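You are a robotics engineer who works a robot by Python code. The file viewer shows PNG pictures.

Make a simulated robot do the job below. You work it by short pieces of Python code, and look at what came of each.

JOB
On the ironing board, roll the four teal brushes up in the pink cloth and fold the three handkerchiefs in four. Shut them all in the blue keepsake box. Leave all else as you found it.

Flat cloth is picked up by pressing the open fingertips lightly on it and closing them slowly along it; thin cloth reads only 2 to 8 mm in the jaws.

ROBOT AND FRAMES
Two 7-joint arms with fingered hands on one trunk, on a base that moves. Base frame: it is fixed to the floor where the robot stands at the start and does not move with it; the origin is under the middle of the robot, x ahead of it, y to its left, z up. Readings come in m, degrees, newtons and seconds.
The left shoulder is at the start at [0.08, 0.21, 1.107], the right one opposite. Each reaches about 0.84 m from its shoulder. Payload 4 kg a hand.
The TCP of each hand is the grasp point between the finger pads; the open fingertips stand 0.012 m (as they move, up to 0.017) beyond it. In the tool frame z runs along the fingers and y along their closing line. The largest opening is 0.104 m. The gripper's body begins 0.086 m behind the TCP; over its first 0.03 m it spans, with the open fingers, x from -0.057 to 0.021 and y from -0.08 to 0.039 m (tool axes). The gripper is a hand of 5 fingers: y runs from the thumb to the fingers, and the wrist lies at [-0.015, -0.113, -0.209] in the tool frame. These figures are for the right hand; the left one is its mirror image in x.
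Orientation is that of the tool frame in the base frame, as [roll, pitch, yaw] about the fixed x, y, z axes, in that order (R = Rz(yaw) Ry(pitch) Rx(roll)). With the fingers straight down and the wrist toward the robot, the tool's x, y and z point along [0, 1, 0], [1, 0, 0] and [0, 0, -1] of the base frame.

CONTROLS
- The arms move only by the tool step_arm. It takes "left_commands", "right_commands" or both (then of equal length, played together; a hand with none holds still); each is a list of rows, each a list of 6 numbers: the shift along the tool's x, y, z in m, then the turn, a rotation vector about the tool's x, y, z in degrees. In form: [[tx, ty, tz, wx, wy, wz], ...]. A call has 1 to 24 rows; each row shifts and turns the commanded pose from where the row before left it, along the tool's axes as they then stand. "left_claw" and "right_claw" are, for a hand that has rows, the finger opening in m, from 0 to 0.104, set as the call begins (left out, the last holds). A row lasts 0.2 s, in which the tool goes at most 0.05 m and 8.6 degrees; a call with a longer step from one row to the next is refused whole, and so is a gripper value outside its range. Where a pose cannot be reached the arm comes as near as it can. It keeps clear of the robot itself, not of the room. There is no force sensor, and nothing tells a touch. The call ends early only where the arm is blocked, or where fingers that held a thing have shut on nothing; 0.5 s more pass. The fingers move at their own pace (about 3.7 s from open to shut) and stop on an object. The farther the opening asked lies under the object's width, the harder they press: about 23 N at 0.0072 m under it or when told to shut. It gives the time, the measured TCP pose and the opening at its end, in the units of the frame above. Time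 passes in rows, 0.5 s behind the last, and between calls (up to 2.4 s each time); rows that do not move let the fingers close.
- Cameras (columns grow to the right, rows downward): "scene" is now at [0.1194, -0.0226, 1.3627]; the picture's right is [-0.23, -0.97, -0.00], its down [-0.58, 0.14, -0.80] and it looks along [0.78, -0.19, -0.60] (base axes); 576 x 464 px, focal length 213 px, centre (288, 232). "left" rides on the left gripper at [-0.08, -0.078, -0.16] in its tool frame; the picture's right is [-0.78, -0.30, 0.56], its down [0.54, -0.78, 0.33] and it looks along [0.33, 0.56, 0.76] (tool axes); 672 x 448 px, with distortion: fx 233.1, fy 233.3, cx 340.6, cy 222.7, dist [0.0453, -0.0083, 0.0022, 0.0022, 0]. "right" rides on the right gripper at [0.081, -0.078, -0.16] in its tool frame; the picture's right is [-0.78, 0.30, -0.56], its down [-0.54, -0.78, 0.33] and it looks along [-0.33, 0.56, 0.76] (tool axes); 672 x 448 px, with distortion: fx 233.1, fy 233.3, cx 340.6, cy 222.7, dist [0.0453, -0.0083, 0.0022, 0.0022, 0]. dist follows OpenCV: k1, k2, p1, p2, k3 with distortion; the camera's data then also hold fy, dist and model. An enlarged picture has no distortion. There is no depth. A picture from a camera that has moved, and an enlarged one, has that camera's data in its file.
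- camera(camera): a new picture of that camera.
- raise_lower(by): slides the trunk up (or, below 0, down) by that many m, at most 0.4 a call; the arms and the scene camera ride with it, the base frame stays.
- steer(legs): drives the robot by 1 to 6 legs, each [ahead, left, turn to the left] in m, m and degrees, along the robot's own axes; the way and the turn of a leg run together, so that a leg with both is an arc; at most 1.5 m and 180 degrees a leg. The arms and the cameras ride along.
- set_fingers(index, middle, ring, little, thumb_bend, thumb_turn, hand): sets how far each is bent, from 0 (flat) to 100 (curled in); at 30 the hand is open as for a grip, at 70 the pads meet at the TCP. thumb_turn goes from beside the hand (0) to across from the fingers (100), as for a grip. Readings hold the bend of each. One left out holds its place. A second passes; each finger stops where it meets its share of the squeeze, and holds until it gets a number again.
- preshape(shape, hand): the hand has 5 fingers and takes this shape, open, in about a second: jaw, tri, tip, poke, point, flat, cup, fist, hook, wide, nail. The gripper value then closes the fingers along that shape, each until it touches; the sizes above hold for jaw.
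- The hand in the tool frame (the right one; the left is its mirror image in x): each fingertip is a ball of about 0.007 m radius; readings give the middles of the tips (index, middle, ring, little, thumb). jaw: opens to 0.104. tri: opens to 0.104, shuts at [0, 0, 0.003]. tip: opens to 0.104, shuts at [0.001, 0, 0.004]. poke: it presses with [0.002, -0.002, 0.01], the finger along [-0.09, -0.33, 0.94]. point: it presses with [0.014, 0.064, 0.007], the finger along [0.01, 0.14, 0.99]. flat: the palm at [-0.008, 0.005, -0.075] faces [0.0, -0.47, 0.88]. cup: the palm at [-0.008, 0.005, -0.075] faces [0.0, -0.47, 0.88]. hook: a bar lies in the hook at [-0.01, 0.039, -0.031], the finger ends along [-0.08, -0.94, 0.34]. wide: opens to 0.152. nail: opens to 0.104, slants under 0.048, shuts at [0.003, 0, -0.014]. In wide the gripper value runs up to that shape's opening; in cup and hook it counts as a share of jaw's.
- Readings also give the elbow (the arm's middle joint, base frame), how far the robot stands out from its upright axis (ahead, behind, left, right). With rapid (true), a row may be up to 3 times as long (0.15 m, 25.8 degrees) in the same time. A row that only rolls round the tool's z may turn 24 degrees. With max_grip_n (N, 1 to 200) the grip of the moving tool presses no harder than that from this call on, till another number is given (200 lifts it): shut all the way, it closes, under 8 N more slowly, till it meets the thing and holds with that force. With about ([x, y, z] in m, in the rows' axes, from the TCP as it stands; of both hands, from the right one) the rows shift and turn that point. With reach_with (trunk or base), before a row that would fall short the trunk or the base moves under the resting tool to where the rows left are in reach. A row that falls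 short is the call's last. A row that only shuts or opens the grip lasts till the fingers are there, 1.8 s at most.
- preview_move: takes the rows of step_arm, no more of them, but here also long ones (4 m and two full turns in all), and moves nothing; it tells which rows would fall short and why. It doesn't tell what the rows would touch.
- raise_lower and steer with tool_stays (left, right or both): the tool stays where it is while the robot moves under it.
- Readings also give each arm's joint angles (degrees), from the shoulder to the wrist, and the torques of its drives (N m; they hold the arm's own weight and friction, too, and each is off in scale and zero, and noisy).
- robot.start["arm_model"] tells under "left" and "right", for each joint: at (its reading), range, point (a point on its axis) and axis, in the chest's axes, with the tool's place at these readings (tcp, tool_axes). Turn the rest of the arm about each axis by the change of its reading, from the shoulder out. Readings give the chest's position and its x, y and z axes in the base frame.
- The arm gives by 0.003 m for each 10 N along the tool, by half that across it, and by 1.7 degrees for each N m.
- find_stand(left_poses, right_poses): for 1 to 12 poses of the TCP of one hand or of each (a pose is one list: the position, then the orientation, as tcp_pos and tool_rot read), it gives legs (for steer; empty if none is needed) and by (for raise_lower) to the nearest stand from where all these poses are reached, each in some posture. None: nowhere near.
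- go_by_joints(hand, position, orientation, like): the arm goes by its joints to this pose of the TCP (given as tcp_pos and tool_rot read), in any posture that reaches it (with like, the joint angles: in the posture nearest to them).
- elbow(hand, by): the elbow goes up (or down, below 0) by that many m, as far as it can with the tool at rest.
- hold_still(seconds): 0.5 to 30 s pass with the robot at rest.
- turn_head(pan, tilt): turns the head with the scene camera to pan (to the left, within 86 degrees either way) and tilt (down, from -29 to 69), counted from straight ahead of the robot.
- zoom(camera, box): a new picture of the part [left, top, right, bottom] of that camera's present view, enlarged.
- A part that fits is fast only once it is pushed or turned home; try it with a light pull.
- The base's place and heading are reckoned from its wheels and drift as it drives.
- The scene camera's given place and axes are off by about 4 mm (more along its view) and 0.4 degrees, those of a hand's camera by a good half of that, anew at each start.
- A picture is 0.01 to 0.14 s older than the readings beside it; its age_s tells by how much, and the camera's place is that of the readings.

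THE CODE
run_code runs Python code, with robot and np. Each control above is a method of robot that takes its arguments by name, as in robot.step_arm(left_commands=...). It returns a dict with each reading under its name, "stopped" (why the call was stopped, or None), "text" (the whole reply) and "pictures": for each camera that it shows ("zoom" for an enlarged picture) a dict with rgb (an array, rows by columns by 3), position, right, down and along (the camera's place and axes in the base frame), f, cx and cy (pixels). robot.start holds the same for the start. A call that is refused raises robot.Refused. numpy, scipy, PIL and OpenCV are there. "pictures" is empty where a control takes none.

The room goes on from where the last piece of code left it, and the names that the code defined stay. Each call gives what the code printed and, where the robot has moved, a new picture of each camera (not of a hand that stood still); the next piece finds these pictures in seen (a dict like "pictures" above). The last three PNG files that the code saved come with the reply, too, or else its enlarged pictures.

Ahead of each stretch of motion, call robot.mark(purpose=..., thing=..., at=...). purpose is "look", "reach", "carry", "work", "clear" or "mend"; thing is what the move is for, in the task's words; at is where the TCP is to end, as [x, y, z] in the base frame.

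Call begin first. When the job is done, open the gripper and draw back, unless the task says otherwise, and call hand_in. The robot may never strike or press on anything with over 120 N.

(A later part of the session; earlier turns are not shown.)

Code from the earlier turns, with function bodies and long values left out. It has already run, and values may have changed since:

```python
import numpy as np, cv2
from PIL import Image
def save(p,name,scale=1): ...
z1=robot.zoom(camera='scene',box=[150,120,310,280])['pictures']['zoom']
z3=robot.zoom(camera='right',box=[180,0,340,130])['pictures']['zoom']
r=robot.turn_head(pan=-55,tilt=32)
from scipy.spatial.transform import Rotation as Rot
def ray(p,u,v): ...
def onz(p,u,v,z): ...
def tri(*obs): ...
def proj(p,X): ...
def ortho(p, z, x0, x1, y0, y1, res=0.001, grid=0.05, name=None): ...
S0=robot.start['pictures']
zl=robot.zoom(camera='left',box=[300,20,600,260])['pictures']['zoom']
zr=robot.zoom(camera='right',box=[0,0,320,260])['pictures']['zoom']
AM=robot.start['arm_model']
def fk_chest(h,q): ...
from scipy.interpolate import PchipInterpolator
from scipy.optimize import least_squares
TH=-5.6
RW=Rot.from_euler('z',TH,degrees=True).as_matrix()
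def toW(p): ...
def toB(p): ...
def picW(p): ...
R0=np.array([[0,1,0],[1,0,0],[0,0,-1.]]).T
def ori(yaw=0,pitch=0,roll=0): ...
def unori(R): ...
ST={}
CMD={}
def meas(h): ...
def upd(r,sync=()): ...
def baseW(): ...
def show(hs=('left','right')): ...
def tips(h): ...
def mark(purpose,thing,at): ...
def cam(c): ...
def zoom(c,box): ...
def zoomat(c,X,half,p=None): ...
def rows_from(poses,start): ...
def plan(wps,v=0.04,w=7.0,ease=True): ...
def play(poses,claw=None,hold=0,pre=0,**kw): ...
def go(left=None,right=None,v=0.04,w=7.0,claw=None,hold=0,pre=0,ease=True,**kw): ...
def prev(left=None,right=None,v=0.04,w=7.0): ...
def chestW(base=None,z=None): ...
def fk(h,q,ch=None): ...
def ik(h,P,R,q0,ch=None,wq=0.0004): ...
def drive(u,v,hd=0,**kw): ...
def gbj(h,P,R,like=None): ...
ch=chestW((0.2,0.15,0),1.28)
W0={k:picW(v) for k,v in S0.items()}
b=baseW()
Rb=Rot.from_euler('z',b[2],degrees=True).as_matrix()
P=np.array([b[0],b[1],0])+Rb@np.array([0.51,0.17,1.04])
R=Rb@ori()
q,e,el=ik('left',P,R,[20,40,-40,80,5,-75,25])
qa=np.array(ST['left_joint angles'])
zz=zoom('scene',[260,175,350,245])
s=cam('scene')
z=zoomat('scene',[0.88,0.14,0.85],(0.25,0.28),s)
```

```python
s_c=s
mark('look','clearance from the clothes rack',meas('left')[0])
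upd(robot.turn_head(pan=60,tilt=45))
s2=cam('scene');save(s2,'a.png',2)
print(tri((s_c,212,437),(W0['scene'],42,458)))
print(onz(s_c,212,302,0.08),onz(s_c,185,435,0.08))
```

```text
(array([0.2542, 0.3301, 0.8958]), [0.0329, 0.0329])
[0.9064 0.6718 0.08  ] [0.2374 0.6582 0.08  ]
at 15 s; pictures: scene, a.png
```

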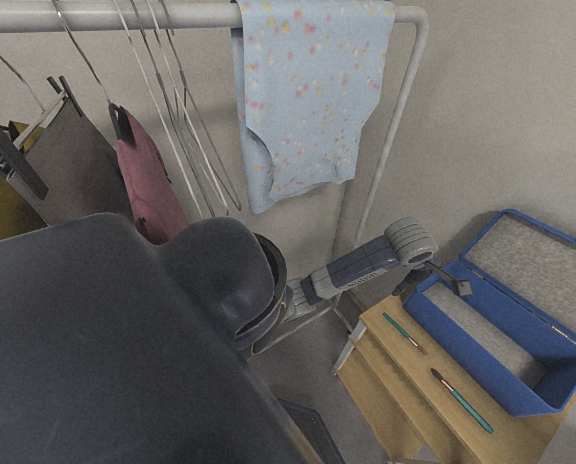

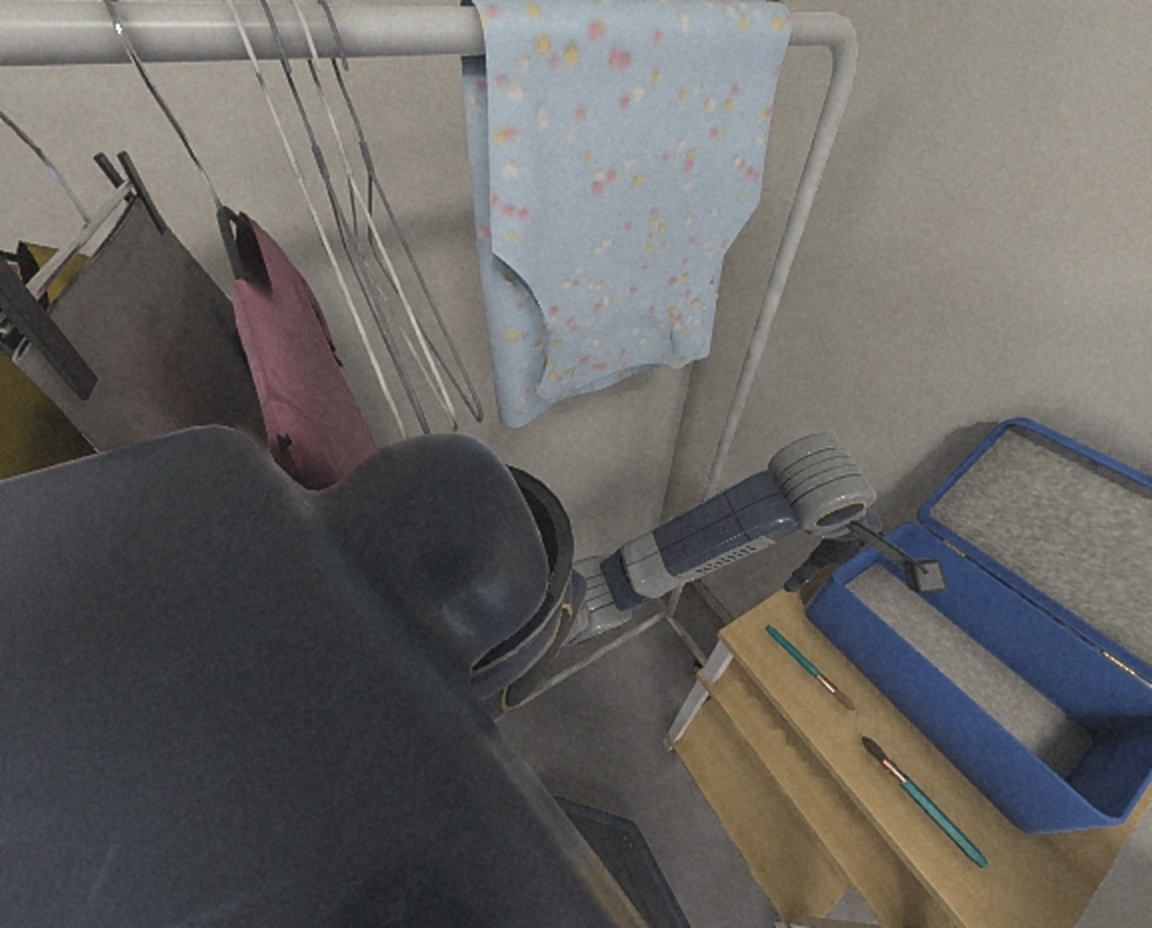

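```python
z_box=z
pl=cam('left');pr=cam('right')
zA=zoomat('left',[0.74,0.17,0.81],(0.06,0.2),pl);zB=zoomat('right',[0.74,0.07,0.81],(0.06,0.13),pr)
ims=[ortho(x,0.81,0.68,0.83,-0.06,0.38,res=0.0005,grid=0.02) for x in (zA,zB,z)]
Image.fromarray(np.vstack(ims)).save('a.png')
zC=zoom('right',[220,60,320,160]);save(zC,'b.png')
print('box top corners',[onz(z,*uv,0.93) for uv in ((111,207),(448,205),(428,72),(133,72))])
print('box bottom front',[onz(z,*uv,0.802) for uv in ((131,275),(431,274))])
print('cart',[onz(z,*uv,0.802) for uv in ((69,396),(509,393),(449,107))])
```

```text
box top corners [array([0.8081, 0.3234, 0.93  ]), array([ 0.807 , -0.0295,  0.93  ]), array([ 1.0189, -0.0381,  0.93  ]), array([1.023 , 0.3261, 0.93  ])]
box bottom front [array([0.8087, 0.3227, 0.802 ]), array([ 0.8063, -0.0317,  0.802 ])]
cart [array([0.6575, 0.3693, 0.802 ]), array([ 0.656 , -0.0923,  0.802 ]), array([ 1.0923, -0.0982,  0.802 ])]
at 15 s; pictures: a.png, b.png
```

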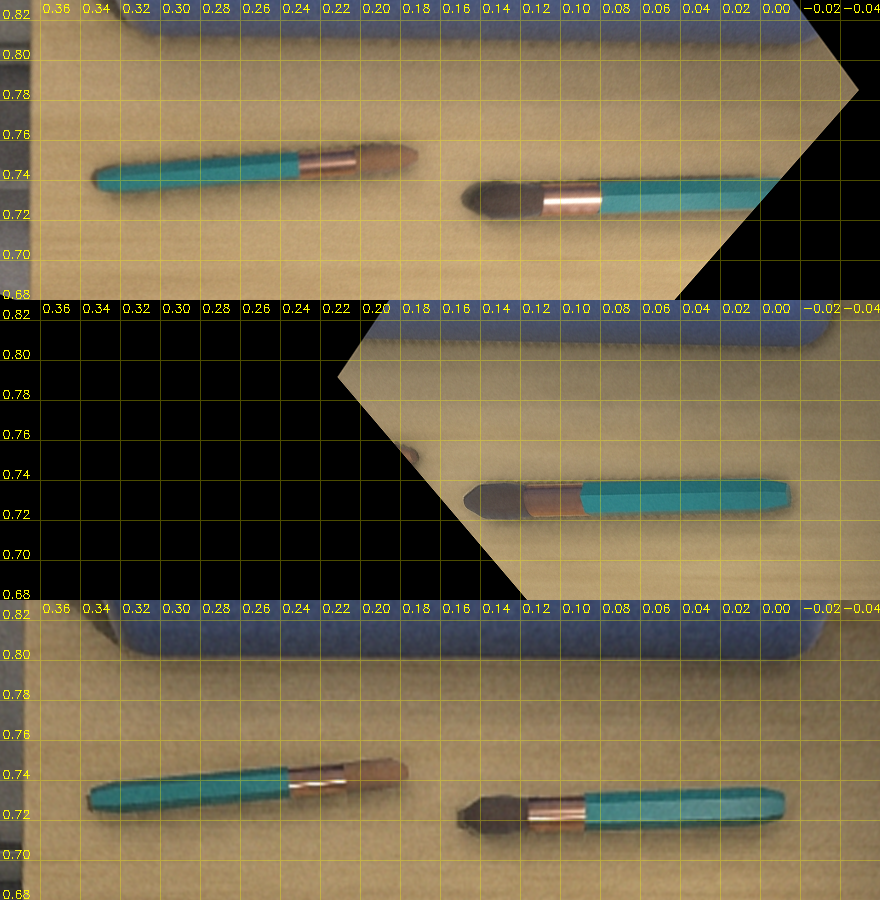

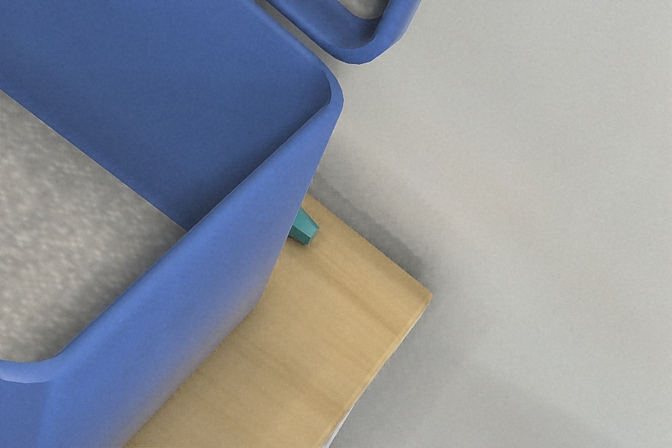

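```python
mark('reach','teal brushes',[0.731,0.06,0.86])
upd(robot.turn_head(pan=0,tilt=50))
upd(robot.preshape(shape='nail',hand='right'));upd(robot.preshape(shape='nail',hand='left'))
print(ST['right_fingertips'],ST['right_bend'],ST['right_width'])
Lw=[([0.715,0.31,0.98],ori(2)),([0.725,0.305,0.92],ori(4))]
Rw=[([0.705,-0.03,0.97],ori(0)),([0.728,0.055,0.86],ori(1))]
prev(Lw,Rw,v=0.03)
go(Lw,Rw,v=0.03,claw={'left':0.026,'right':0.029});show()
for h in('left','right'): print(h,ST[h+'_fingertips'],ST[h+'_bend'])
print('C end',tri((picW(z3),418,213),(zC,311,235)))
```

```text
[[0.0004, 0.058, 0.0019], [-0.0091, -0.0029, -0.0467], [-0.0255, -0.0075, -0.055], [-0.0365, -0.009, -0.062], [0.0003, -0.0601, 0.001]] [30.0, 93.0, 95.0, 96.0, 30.0, 97.0] 0.1038
14 rows; every row is in reach
left fingertips at the last pose, as now bent (base frame): [[0.809, 0.231, 0.917], [0.747, 0.242, 0.966], [0.745, 0.258, 0.973], [0.743, 0.269, 0.977], [0.692, 0.234, 0.918]]
right fingertips at the last pose, as now bent (base frame): [[0.787, -0.02, 0.859], [0.725, -0.024, 0.908], [0.72, -0.04, 0.916], [0.717, -0.051, 0.923], [0.669, -0.011, 0.859]]
left [0.7249 0.3054 0.92  ] [ 3.7 -0.1  0.1] err mm [-0.1  0.4  0. ] w 0.0264 q [27.6, 17.5, -43.2, 100.3, -1.4, -78.4, 22.1]
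right [0.7274 0.0553 0.8602] [ 1.  -0.1  0.1] err mm [-0.6  0.3  0.2] w 0.0291 q [39.4, 41.8, -91.4, 89.2, 11.6, -65.6, 56.7]
t 22.1 base [ 0.2136  0.1488 -0.4   ] chest z 1.287
left [[-0.0024, 0.0218, -0.0135], [0.0092, -0.0041, -0.0469], [0.0252, -0.007, -0.0547], [0.0366, -0.0077, -0.0623], [-0.0019, -0.0209, -0.015]] [71.0, 93.0, 95.0, 96.0, 50.0, 100.0]
right [[0.002, 0.0216, -0.0138], [-0.0086, -0.0042, -0.0469], [-0.0255, -0.0075, -0.055], [-0.0357, -0.0082, -0.0621], [0.0004, -0.0231, -0.0149]] [70.0, 93.0, 95.0, 96.0, 50.0, 100.0]
C end (array([ 1.0557, -0.0365,  0.8185]), [0.003, 0.003])
at 22 s; pictures: scene, right, left
```

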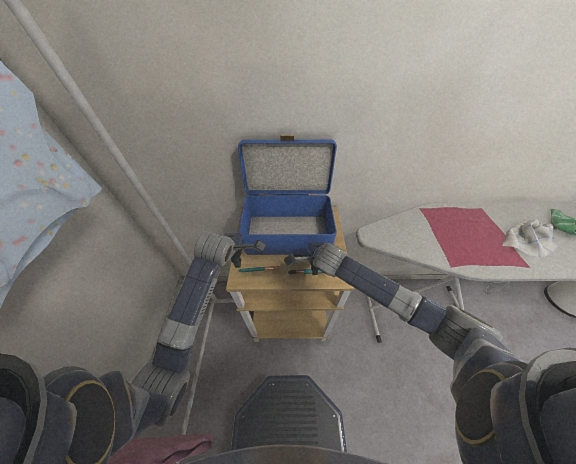

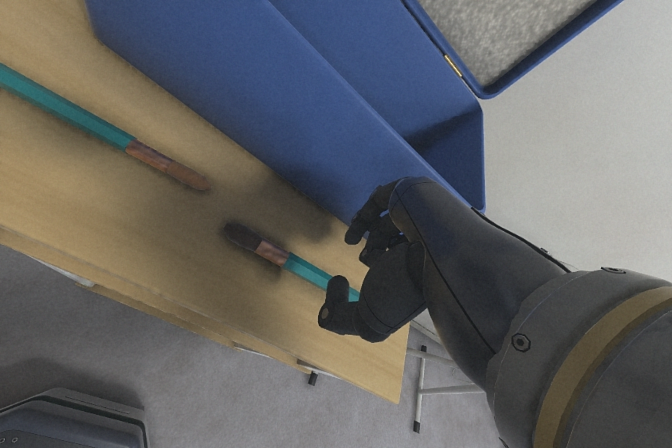

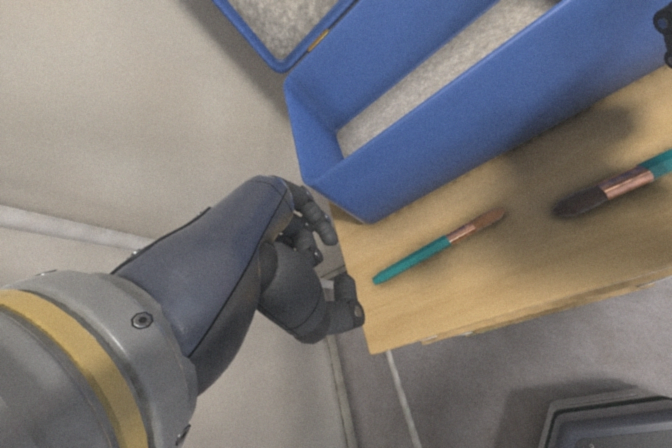

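```python
pl=cam('left');pr=cam('right')
zA2=zoomat('left',[0.74,0.22,0.81],(0.05,0.14),pl);zB2=zoomat('right',[0.74,0.17,0.81],(0.05,0.16),pr)
def teal_line(p,z,u0,u1,v0,v1):
    im=ortho(p,z,u0,u1,v0,v1,res=0.0003,grid=0).astype(int)
    m=(im[...,1]-im[...,0]>35)&(im[...,1]>im[...,2]-25)
    rr,cc=np.nonzero(m);U=u1-rr*0.0003;V=v1-cc*0.0003
    c=np.array([U.mean(),V.mean()]);w_,e=np.linalg.eigh(np.cov(np.c_[U,V].T));d=e[:,1]*np.sign(e[1,1])
    s=(np.c_[U,V]-c)@d
    return c.round(4),round(float(np.degrees(np.arctan2(-d[0],d[1]))),1),round(float(np.sqrt(12*w_[0])),4),(c+d*s.min()).round(4),(c+d*s.max()).round(4)
for zz_ in (0.805,0.81,0.815):
    print(zz_,'A',teal_line(zA,zz_,0.71,0.78,0.2,0.36),teal_line(zA2,zz_,0.71,0.78,0.2,0.36))
    print(zz_,'B',teal_line(zB,zz_,0.70,0.77,-0.04,0.12),teal_line(zB2,zz_,0.70,0.77,-0.04,0.12))
ims=[ortho(x,0.81,0.68,0.83,-0.06,0.38,res=0.0005,grid=0.02) for x in (zA2,zB2)]
Image.fromarray(np.vstack(ims)).save('a.png')
```

```text
0.805 A (array([0.7451, 0.2803]), 4.8, 0.0116, array([0.7492, 0.2312]), array([0.7408, 0.3321])) (array([0.7453, 0.282 ]), 4.9, 0.0112, array([0.7496, 0.2321]), array([0.7409, 0.3336]))
0.805 B (array([0.7338, 0.0409]), 1.1, 0.0151, array([ 0.7348, -0.012 ]), array([0.7328, 0.0924])) (array([0.7345, 0.0451]), 2.4, 0.0151, array([ 0.7368, -0.0104]), array([0.7329, 0.0818]))
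0.81 A (array([0.7438, 0.2798]), 4.7, 0.0115, array([0.7478, 0.2313]), array([0.7396, 0.3309])) (array([0.7436, 0.2808]), 4.9, 0.011, array([0.7478, 0.2319]), array([0.7393, 0.3315]))
0.81 B (array([0.7323, 0.039 ]), 1.1, 0.0149, array([ 0.7334, -0.0134]), array([0.7313, 0.09  ])) (array([0.7325, 0.0472]), 2.4, 0.0147, array([ 0.7347, -0.0069]), array([0.731, 0.083]))
0.815 A (array([0.7425, 0.2792]), 4.7, 0.0113, array([0.7465, 0.2314]), array([0.7384, 0.3297])) (array([0.7419, 0.2797]), 4.9, 0.0108, array([0.7461, 0.2316]), array([0.7377, 0.3294]))
0.815 B (array([0.7309, 0.0371]), 1.1, 0.0147, array([ 0.7319, -0.0146]), array([0.7299, 0.0873])) (array([0.7304, 0.0493]), 2.4, 0.0143, array([ 0.7326, -0.0036]), array([0.729 , 0.0842]))
at 22 s; pictures: a.png
```

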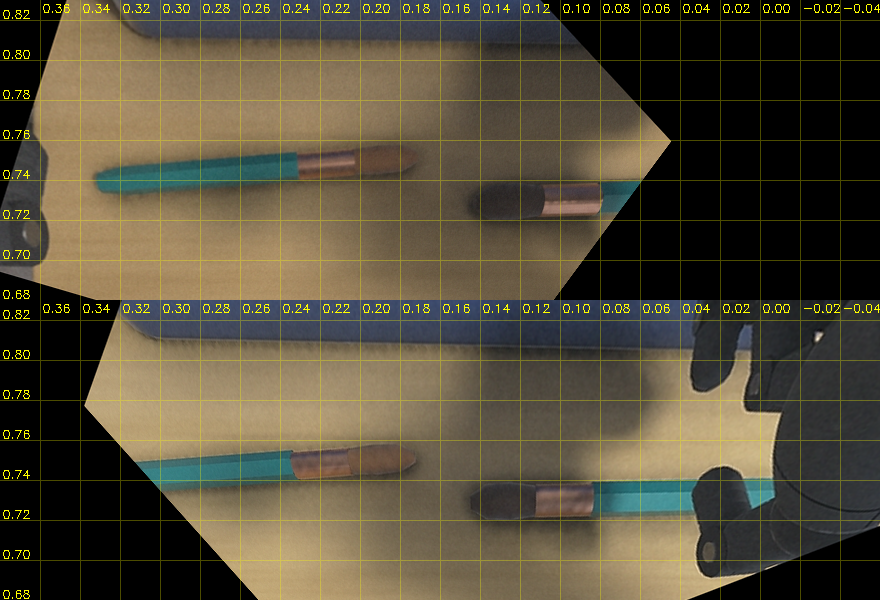

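```python
mark('reach','teal brush',[0.7325,0.062,0.796])
go(right=[([0.7325,0.062,0.815],ori(1)),[0.7325,0.062,0.796]],v=[0.02,0.008]);show(['right']);print(tips('right'))
go(right=[CMD['right'][0]],claw={'right':0},max_grip_n=6,hold=4);show(['right']);print(tips('right'))
```

```text
right [0.7317 0.0624 0.797 ] [ 1.  -0.1  0.1] err mm [-0.8  0.4  1. ] w 0.0291 q [35.9, 37.6, -92.5, 77.9, 6.5, -56.2, 59.8]
t 23.7 base [ 0.2136  0.1488 -0.4   ] chest z 1.2869
[[0.7533 0.0648 0.8108]
 [0.7277 0.0536 0.8439]
 [0.7247 0.0367 0.852 ]
 [0.7242 0.0265 0.8591]
 [0.7086 0.0624 0.8119]]
right [0.7317 0.0625 0.7974] [ 1.  -0.1  0.1] err mm [-0.8  0.5  1.4] w 0.0109 q [36.0, 37.6, -92.5, 77.9, 6.5, -56.2, 59.8]
t 26.1 base [ 0.2136  0.1488 -0.4   ] chest z 1.2869
[[0.7437 0.0646 0.8097]
 [0.7287 0.0547 0.8557]
 [0.7261 0.0376 0.8626]
 [0.7267 0.0251 0.8671]
 [0.7166 0.0652 0.8118]]
at 26 s; pictures: scene, right
```

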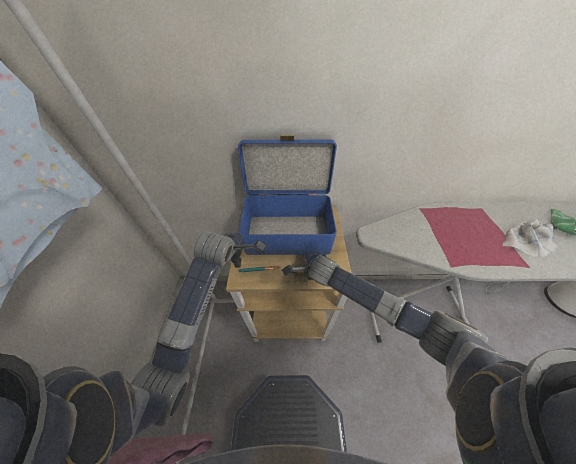

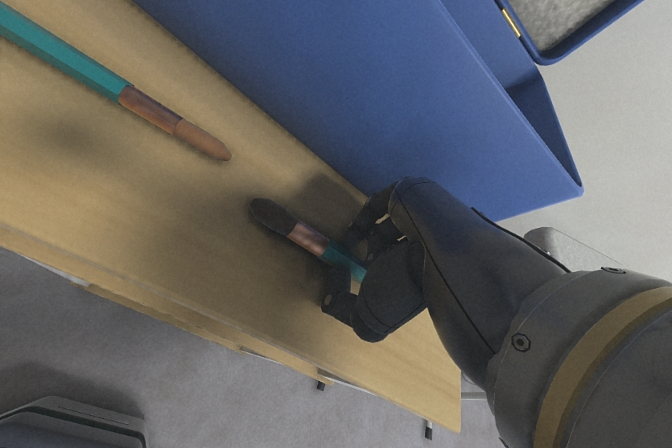

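```python
mark('carry','teal brush',[0.72,-0.06,0.95])
go(right=[[0.7325,0.062,0.82]],v=0.008)
mark('reach','teal brush',[0.7455,0.255,0.796])
go(left=[([0.735,0.29,0.89],ori(4.5)),([0.7458,0.255,0.82],ori(4.8)),[0.7458,0.255,0.796]],right=[[0.725,0.01,0.88],[0.72,-0.06,0.945],[0.72,-0.07,0.95]],v=[0.03,0.025,0.008]);show()
print(tips('left'))
go(left=[CMD['left'][0]],claw={'left':0},max_grip_n=6,hold=4);show(['left']);print(tips('left'))
```

```text
left [0.7458 0.2549 0.7956] [4.7 0.2 0.2] err mm [-0.  -0.1 -0.4] w 0.0264 q [18.2, 16.9, -45.7, 75.9, -10.0, -56.8, 38.0]
right [ 0.7192 -0.0698  0.951 ] [ 1.  -0.1  0.1] err mm [-0.8  0.2  1. ] w 0.0109 q [62.6, 52.8, -90.1, 103.9, 30.8, -68.8, 39.7]
t 30.3 base [ 0.2136  0.1488 -0.4   ] chest z 1.2878
[[0.7677 0.2542 0.8092]
 [0.7408 0.2635 0.8425]
 [0.7366 0.2792 0.8504]
 [0.7349 0.2905 0.858 ]
 [0.7251 0.2512 0.8105]]
left [0.7458 0.2549 0.7957] [4.7 0.2 0.2] err mm [-0.  -0.1 -0.3] w 0.0081 q [18.2, 16.9, -45.7, 75.9, -10.0, -56.8, 38.0]
t 32.6 base [ 0.2136  0.1488 -0.4   ] chest z 1.2878
[[0.7565 0.2516 0.8082]
 [0.7417 0.2625 0.8531]
 [0.7375 0.2786 0.8607]
 [0.7365 0.2906 0.8659]
 [0.7331 0.2508 0.8108]]
at 33 s; pictures: scene, right, left
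```

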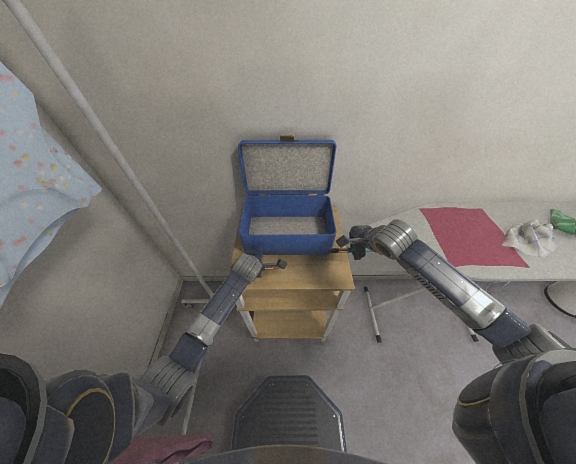

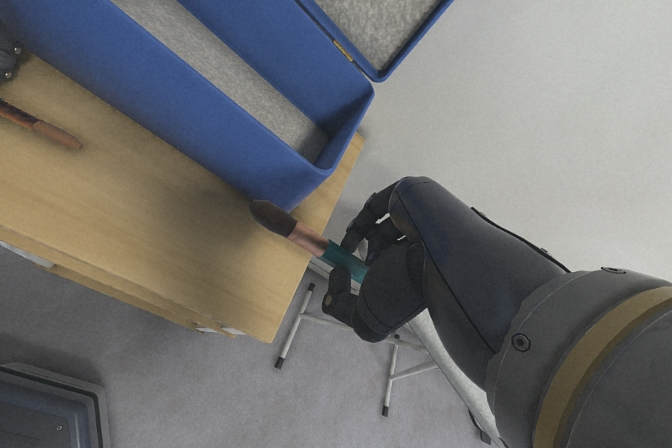

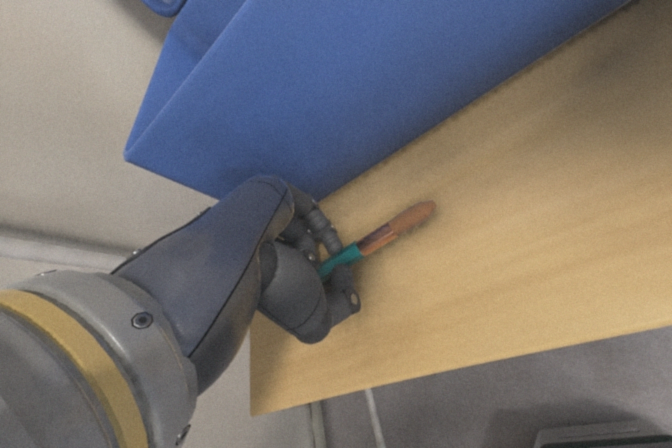

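```python
mark('carry','teal brushes',[0.75,-0.36,1.0])
go(left=[[0.7458,0.255,0.82],([0.72,0.29,0.93],ori(2)),([0.69,0.33,1.0],ori(0))],right=[[0.72,-0.07,0.955],[0.705,-0.075,0.98],([0.69,-0.08,1.0],ori(0))],v=[0.008,0.03,0.03])
drive(0.27,-0.55,0);show()
s=cam('scene');zc=zoomat('scene',[0.85,-0.56,0.87],(0.22,0.22),s);save(zc,'a.png')
pl=cam('left');pr=cam('right')
```

```text
left [ 0.744  -0.3593  0.9998] [ 0.7  0.1 -0. ] err mm [0. 0. 0.] w 0.0084 q [32.6, 21.8, -41.4, 114.8, 6.9, -94.4, 14.9]
right [ 0.7471 -0.7687  1.0011] [ 0.8 -0.   0.1] err mm [0. 0. 0.] w 0.0109 q [66.6, 56.8, -86.6, 113.8, 36.0, -77.0, 40.8]
t 39.6 base [ 0.2664 -0.5419  0.3   ] chest z 1.2866
at 40 s; pictures: scene, right, left, a.png
```

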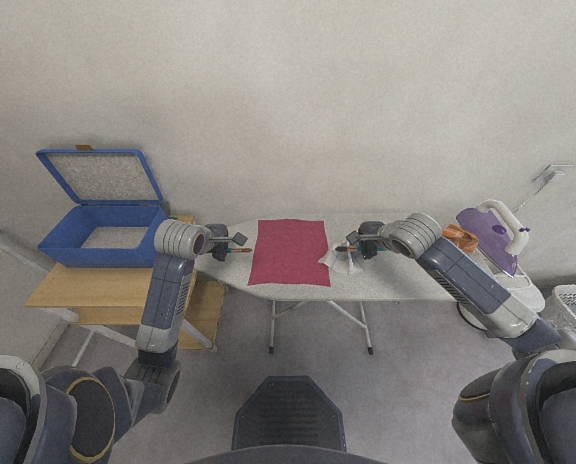

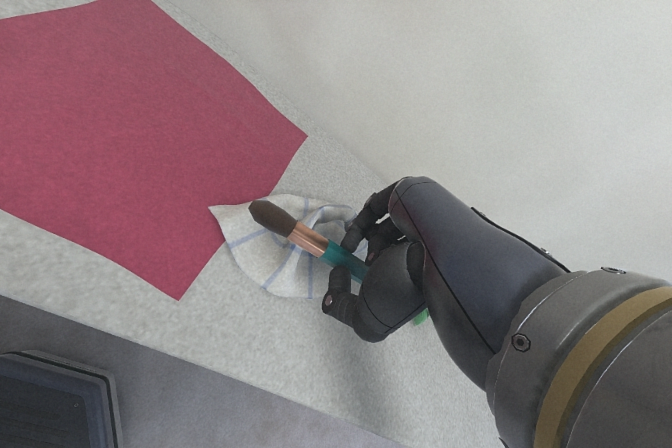

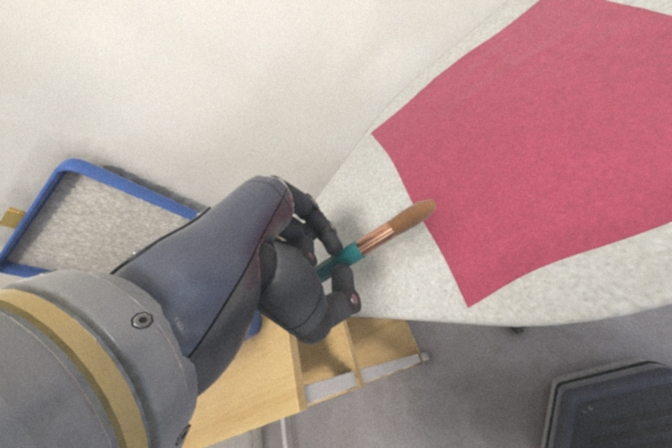

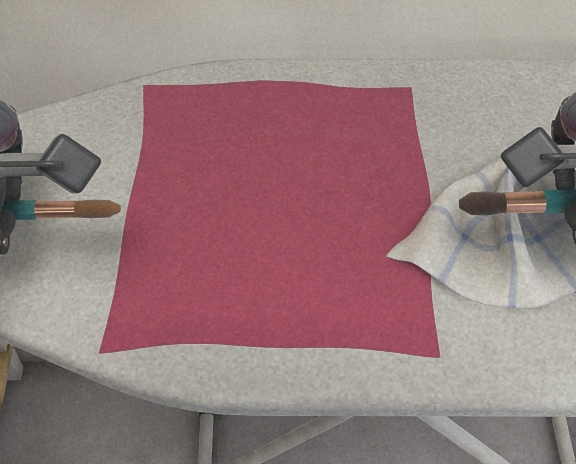

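```python
print('NL',tri((zc,99,353),(pl,469,307)))
print('FL',tri((zc,143,85),(pl,371.5,133)))
print('NR',tri((zc,440,358),(pr,179,301)))
print('FR',tri((zc,412,88),(pr,309,135.5)))
print('white corner',tri((zc,386,257),(pr,208,206)))
ims=[ortho(x,0.872,0.62,1.08,-0.8,-0.36,res=0.001,grid=0.05) for x in (pl,pr,zc)]
Image.fromarray(np.hstack(ims)).save('a.png')
zi=zoom('scene',[20,130,220,290]);save(zi,'b.png')
```

```text
NL (array([ 0.6967, -0.4112,  0.8672]), [0.0032, 0.0032])
FL (array([ 0.9404, -0.4277,  0.9229]), [0.0003, 0.0003])
NR (array([ 0.6921, -0.684 ,  0.8664]), [0.0, 0.0])
FR (array([ 0.9834, -0.6935,  0.878 ]), [0.004, 0.004])
white corner (array([ 0.7913, -0.6482,  0.8637]), [0.0024, 0.0024])
at 40 s; pictures: a.png, b.png
```

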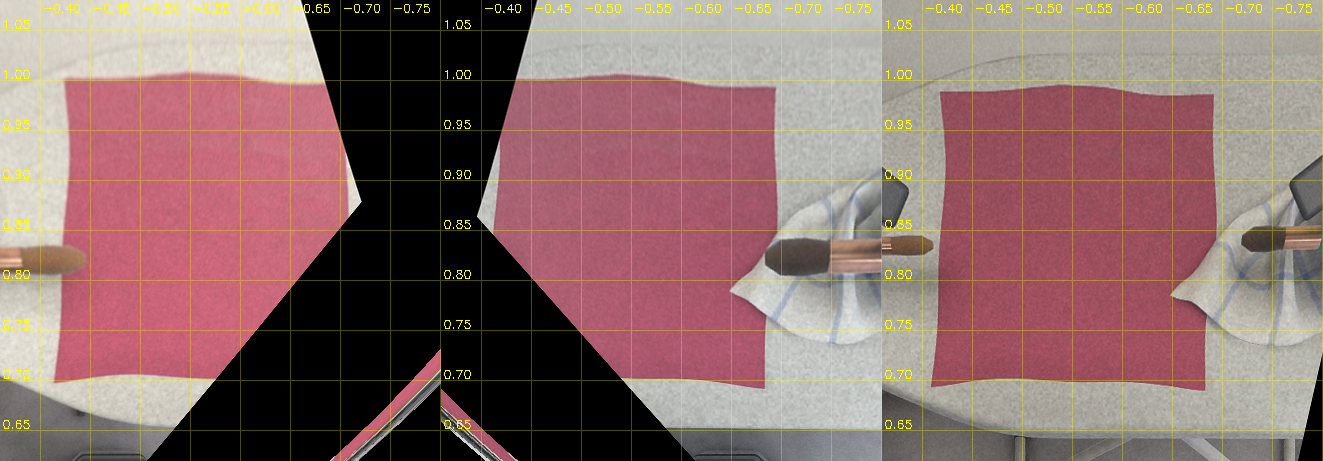

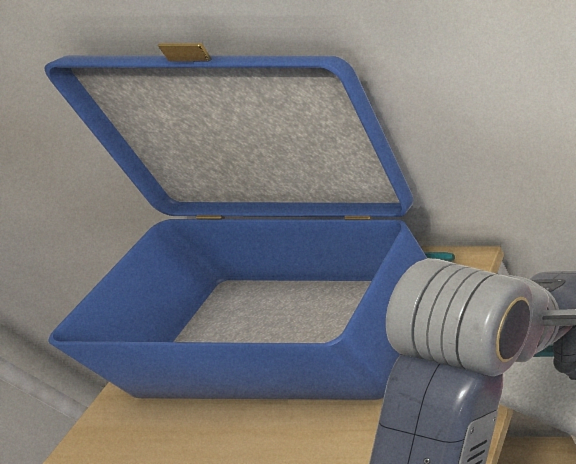

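```python
mark('carry','teal brush onto the pink cloth',[0.783,-0.559,0.868])
go(right=[([0.765,-0.66,0.97],ori(0)),([0.783,-0.562,0.90],ori(-1.5)),[0.783,-0.559,0.88],[0.783,-0.559,0.869]],v=[0.035,0.03,0.015,0.006]);show(['right']);print(tips('right'))
pr=cam('right');pl=cam('left')
z=zoomat('left',[0.783,-0.55,0.88],(0.07,0.11),pl);save(z,'a.png')
```

```text
right [ 0.7839 -0.5588  0.874 ] [-1.2  0.4  0.4] err mm [0.9 0.2 5. ] w 0.0124 q [20.5, 46.8, -87.5, 84.1, 11.8, -72.8, 71.1]
t 42.6 base [ 0.2664 -0.5421  0.3   ] chest z 1.2869
[[ 0.7958 -0.5562  0.889 ]
 [ 0.7798 -0.5675  0.9325]
 [ 0.7785 -0.5858  0.9386]
 [ 0.7771 -0.5962  0.9445]
 [ 0.7698 -0.5562  0.8897]]
at 43 s; pictures: scene, right, a.png
```

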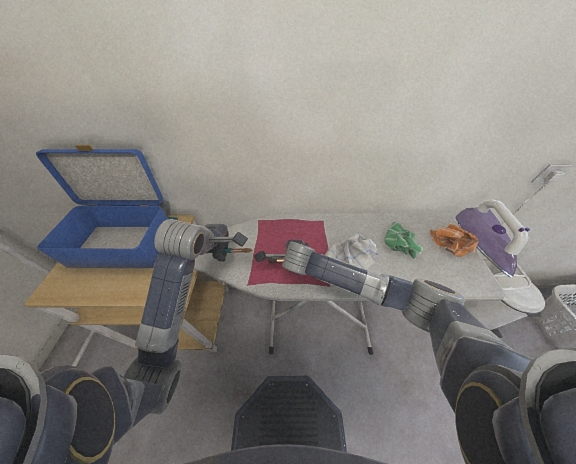

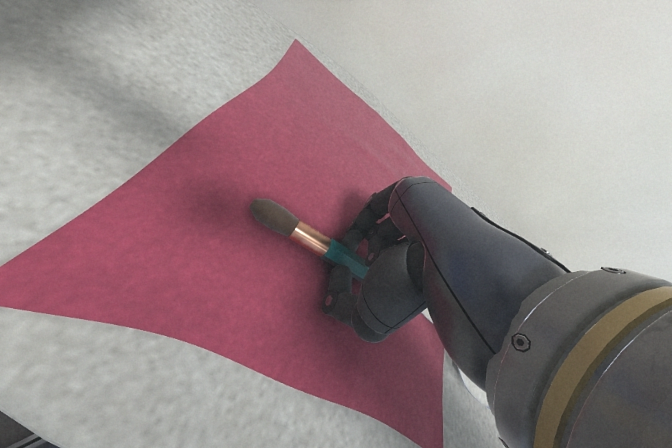

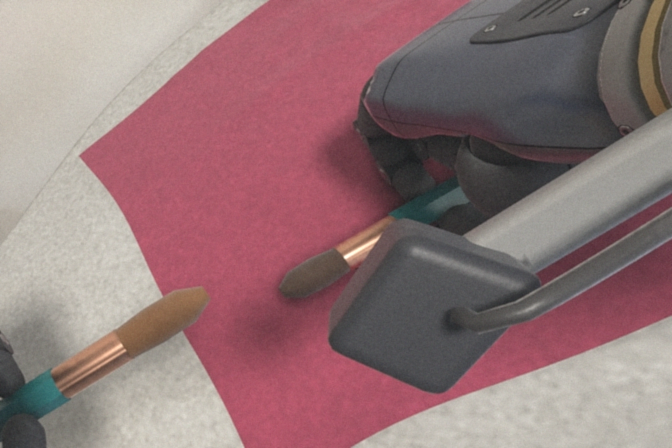

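```python
zr1=zoom('right',[250,10,350,90]);save(zr1,'a.png')
zr2=zoom('right',[230,170,400,330]);save(zr2,'b.png')
print('brush tip',tri((pr,251,204),(z,280,292)))
print('FL',tri((pr,295,39.5),(z,79,156)))
ims=[ortho(x,0.872,0.62,1.08,-0.8,-0.36,res=0.001,grid=0.05) for x in (pl,pr)]
Image.fromarray(np.hstack(ims)).save('c.png')
print(ST['right_joint torques'],ST['right_fingertips'])
```

```text
brush tip (array([ 0.7877, -0.4775,  0.8858]), [0.0009, 0.0009])
FL (array([ 0.9925, -0.4235,  0.8782]), [0.0004, 0.0004])
[-0.18, 7.88, 0.53, 0.47, 0.02, -0.03, -0.12] [[0.0029, 0.012, -0.0149], [-0.0084, -0.0035, -0.0586], [-0.0267, -0.0043, -0.0648], [-0.0371, -0.0055, -0.0708], [0.0024, -0.014, -0.0158]]
at 43 s; pictures: a.png, b.png, c.png
```

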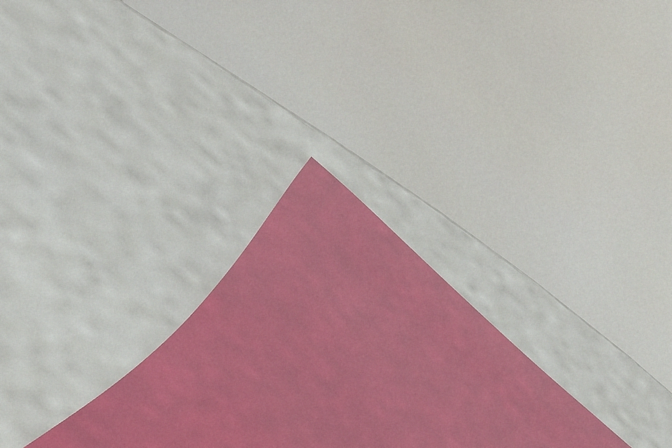

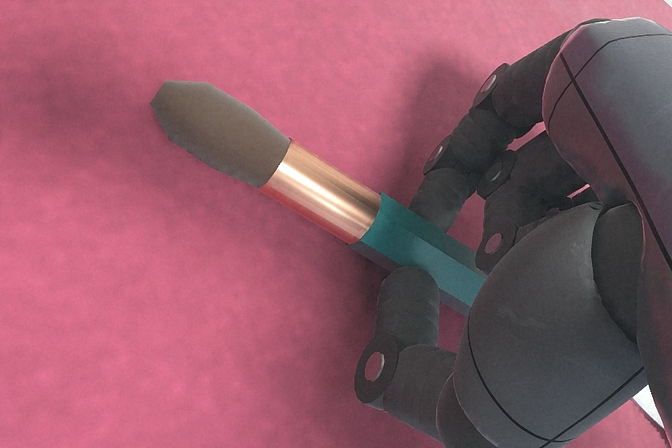

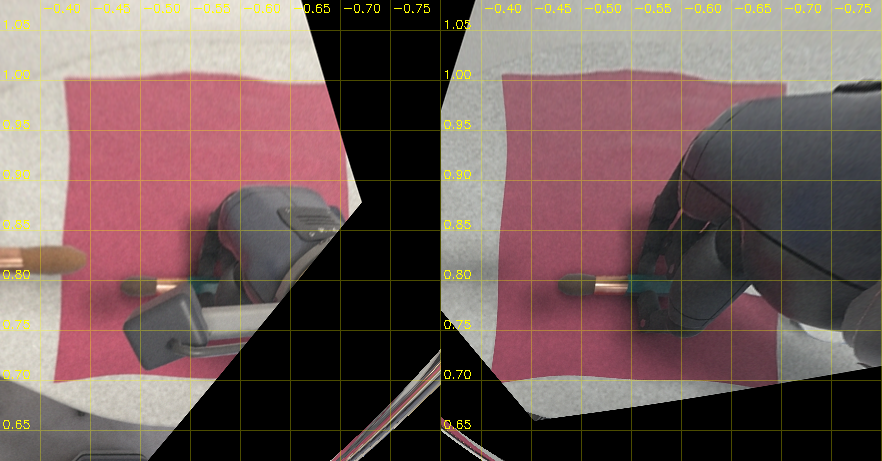

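```python
mark('clear','teal brush',[0.76,-0.76,1.0])
go(right=[[0.783,-0.559,0.8775]],v=0.01)
go(right=[[0.783,-0.559,0.878]],claw={'right':0.024},hold=2,max_grip_n=200)
go(right=[[0.783,-0.56,0.905],[0.77,-0.68,0.98],([0.76,-0.78,1.0],ori(0))],v=[0.015,0.035,0.035])
mark('carry','teal brush onto the pink cloth',[0.802,-0.553,0.89])
go(left=[([0.79,-0.51,0.95],ori(-1.5)),[0.801,-0.553,0.905]],v=[0.035,0.02]);show()
pr=cam('right');pl=cam('left')
z=zoomat('left',[0.79,-0.57,0.89],(0.06,0.1),pl);save(z,'a.png')
z2=zoomat('right',[0.79,-0.56,0.89],(0.06,0.12),pr);save(z2,'b.png')
print(teal_line(z2,0.886,0.76,0.805,-0.66,-0.53))
```

```text
left [ 0.8008 -0.5547  0.9041] [-1.7 -0.1  0. ] err mm [-0.2 -1.7 -0.9] w 0.0084 q [1.0, 32.7, -48.0, 81.5, -2.1, -77.4, 46.1]
right [ 0.7603 -0.7817  0.9995] [ 0.1 -0.1  0.1] err mm [ 0.3 -1.7 -0.5] w 0.0245 q [66.1, 56.7, -84.7, 110.9, 36.7, -76.2, 38.7]
t 52.0 base [ 0.2665 -0.5421  0.3   ] chest z 1.2866
(array([ 0.7867, -0.5952]), -0.4, 0.014, array([ 0.7865, -0.635 ]), array([ 0.787, -0.551]))
at 52 s; pictures: scene, right, left, a.png, b.png
```

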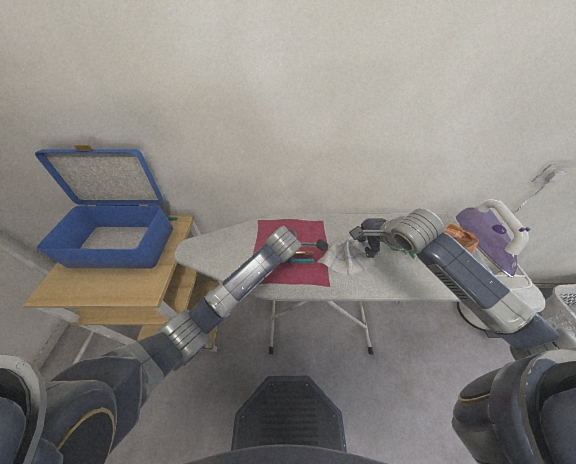

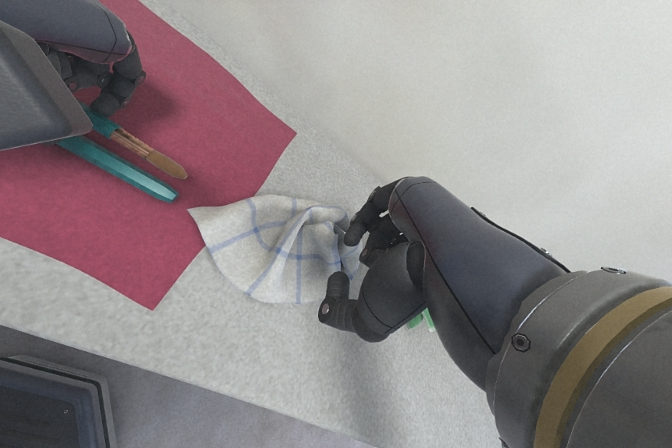

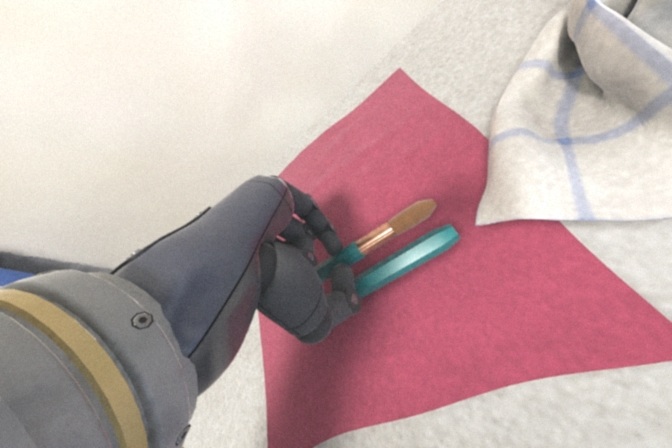

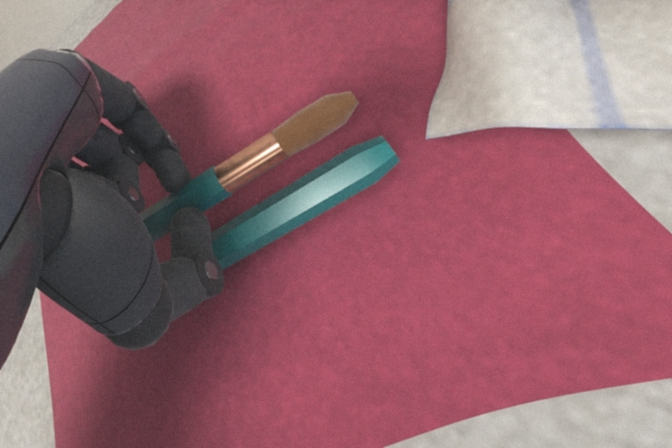

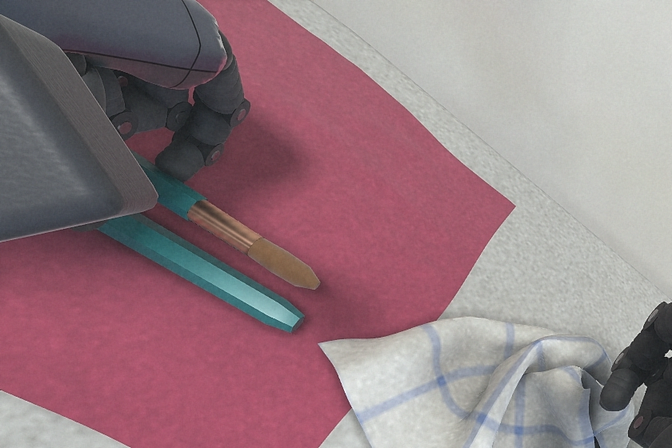

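```python
def sync(*hs):
    for h in hs or ('left','right'): CMD[h]=meas(h)
sync()
go(left=[([0.803,-0.554,0.8865],ori(-1))],v=0.008);show(['left'])
mark('clear','teal brush',[0.76,-0.38,1.0])
go(left=[CMD['left'][0]],claw={'left':0.02},hold=2,max_grip_n=200)
go(left=[[0.803,-0.552,0.915],[0.78,-0.44,0.98],([0.75,-0.36,1.0],ori(0))],v=[0.015,0.035,0.035])
pr=cam('right');pl=cam('left');s=cam('scene')
z=zoomat('right',[0.82,-0.76,0.89],(0.12,0.14),pr);save(z,'a.png')
z2=zoomat('scene',[0.82,-0.67,0.89],(0.14,0.24),s);save(z2,'b.png')
ortho(z2,0.88,0.65,1.0,-0.92,-0.42,res=0.0006,name='c.png');
```

```text
left [ 0.8032 -0.5541  0.8879] [-0.8  0.2  0.1] err mm [ 0.2 -0.1  1.4] w 0.0087 q [0.6, 31.8, -48.1, 79.1, -3.7, -74.8, 47.7]
t 53.2 base [ 0.2665 -0.5421  0.3   ] chest z 1.2866
at 57 s; pictures: scene, left, a.png, b.png, c.png
```

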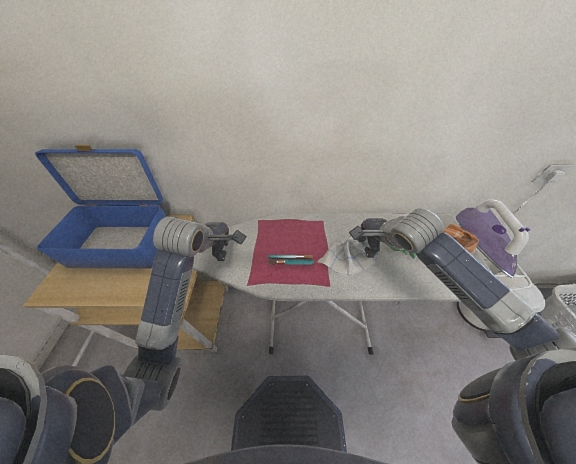

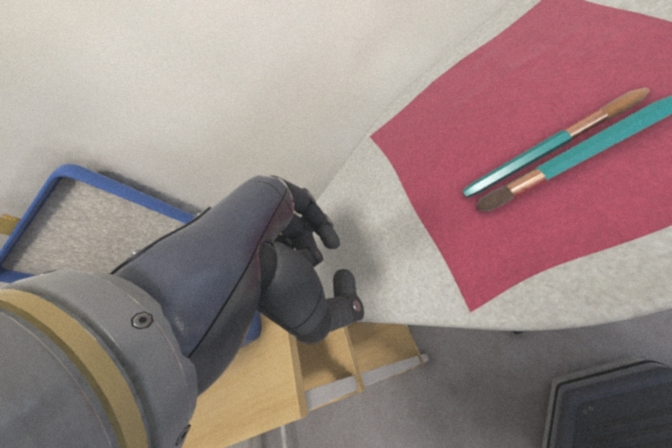

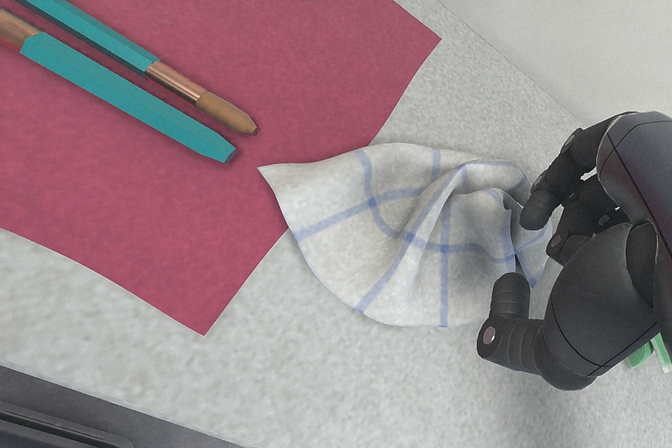

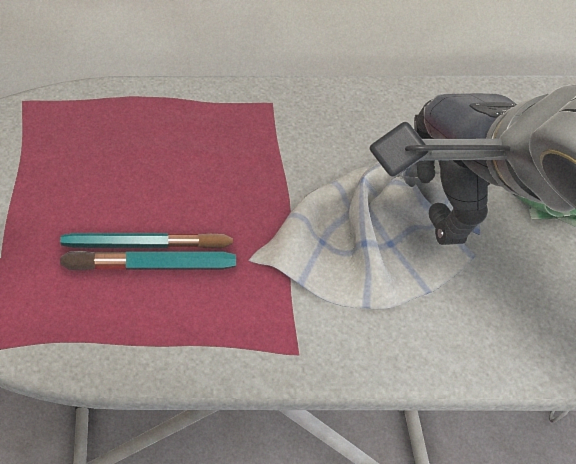

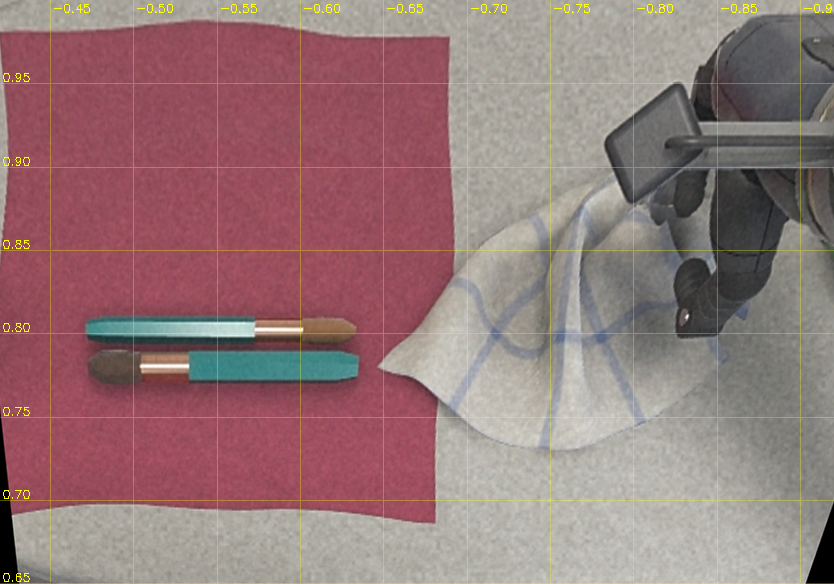

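```python
z1w=picW(z1)
print('tab top-right',tri((z1w,265,46),(zi,200,43)),'tab top-left',tri((z1w,229,48),(zi,158,43)))
print('tab base right',tri((z1w,268,61),(zi,209,60)))
print('lid top-left',tri((z1w,119,74),(zi,45,68)))
print('hinge L',tri((z1w,204,218),(zi,208,217),(z_box,195,71)),'hinge R',tri((z1w,344,211),(zi,357,217),(z_box,365,70)))
print('wall base',onz(s_c,356,278,0),onz(s_c,200,278,0))
zw=zoom('scene',[200,260,400,380]);save(zw,'a.png')
zw2=zoom('scene',[60,130,140,170]);save(zw2,'b.png')
zw3=zoom('left',[0,150,200,300]);save(zw3,'c.png')
```

```text
tab top-right (array([1.0634, 0.1235, 1.1627]), [0.0007, 0.0007]) tab top-left (array([1.0631, 0.172 , 1.1622]), [0.0002, 0.0002])
tab base right (array([1.0576, 0.1222, 1.1446]), [0.0006, 0.0006])
lid top-left (array([1.0547, 0.3215, 1.1355]), [0.0003, 0.0003])
hinge L (array([1.018 , 0.2498, 0.9326]), [0.0014, 0.0022, 0.0021]) hinge R (array([1.0186, 0.0404, 0.9311]), [0.0012, 0.0013, 0.0024])
wall base [ 1.1209 -0.3941  0.    ] [1.1341 0.838  0.    ]
at 57 s; pictures: a.png, b.png, c.png
```

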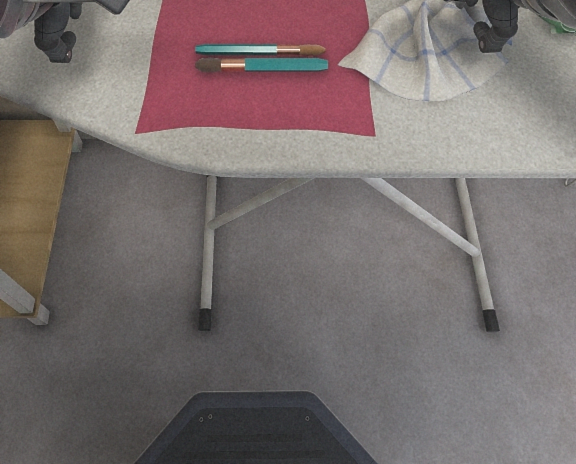

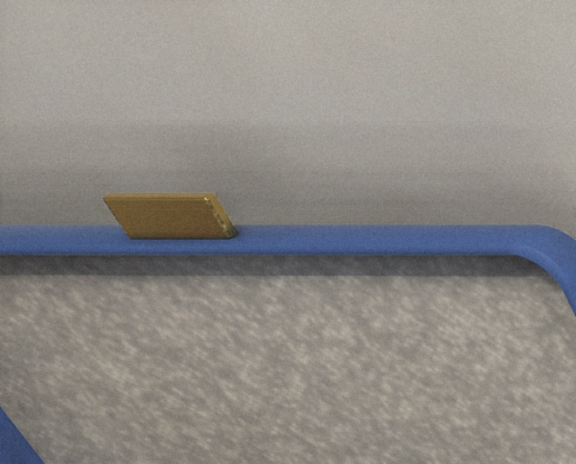

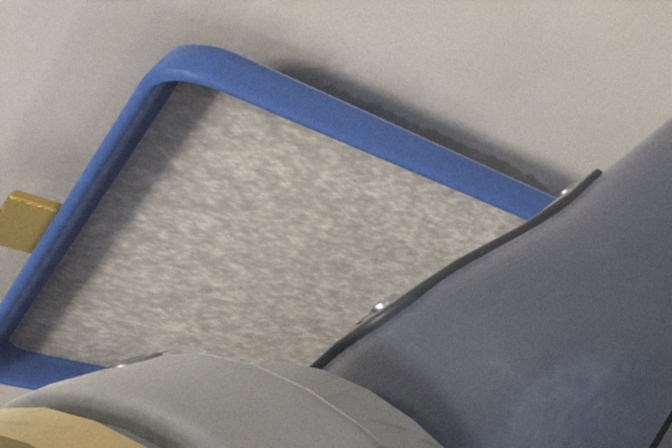

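```python
mark('reach','blue keepsake box',[0.811,0.146,0.96])
drive(0.29,0.09,0);show()
pl=cam('left');pr=cam('right');s=cam('scene')
ims=[ortho(x,0.93,0.74,1.08,-0.1,0.4,res=0.001,grid=0.05) for x in (pl,pr)]
Image.fromarray(np.hstack(ims)).save('a.png')
```

```text
left [0.7793 0.2598 1.0009] [-0.6 -0.2  0. ] err mm [0. 0. 0.] w 0.0201 q [31.5, 22.8, -39.7, 113.5, 8.0, -94.2, 14.0]
right [ 0.7857 -0.1617  0.9992] [-0.5 -0.1  0.2] err mm [0. 0. 0.] w 0.0245 q [66.0, 56.7, -84.8, 110.8, 36.7, -76.2, 38.6]
t 60.9 base [ 0.2957  0.0861 -0.2   ] chest z 1.2867
at 61 s; pictures: scene, right, left, a.png
```

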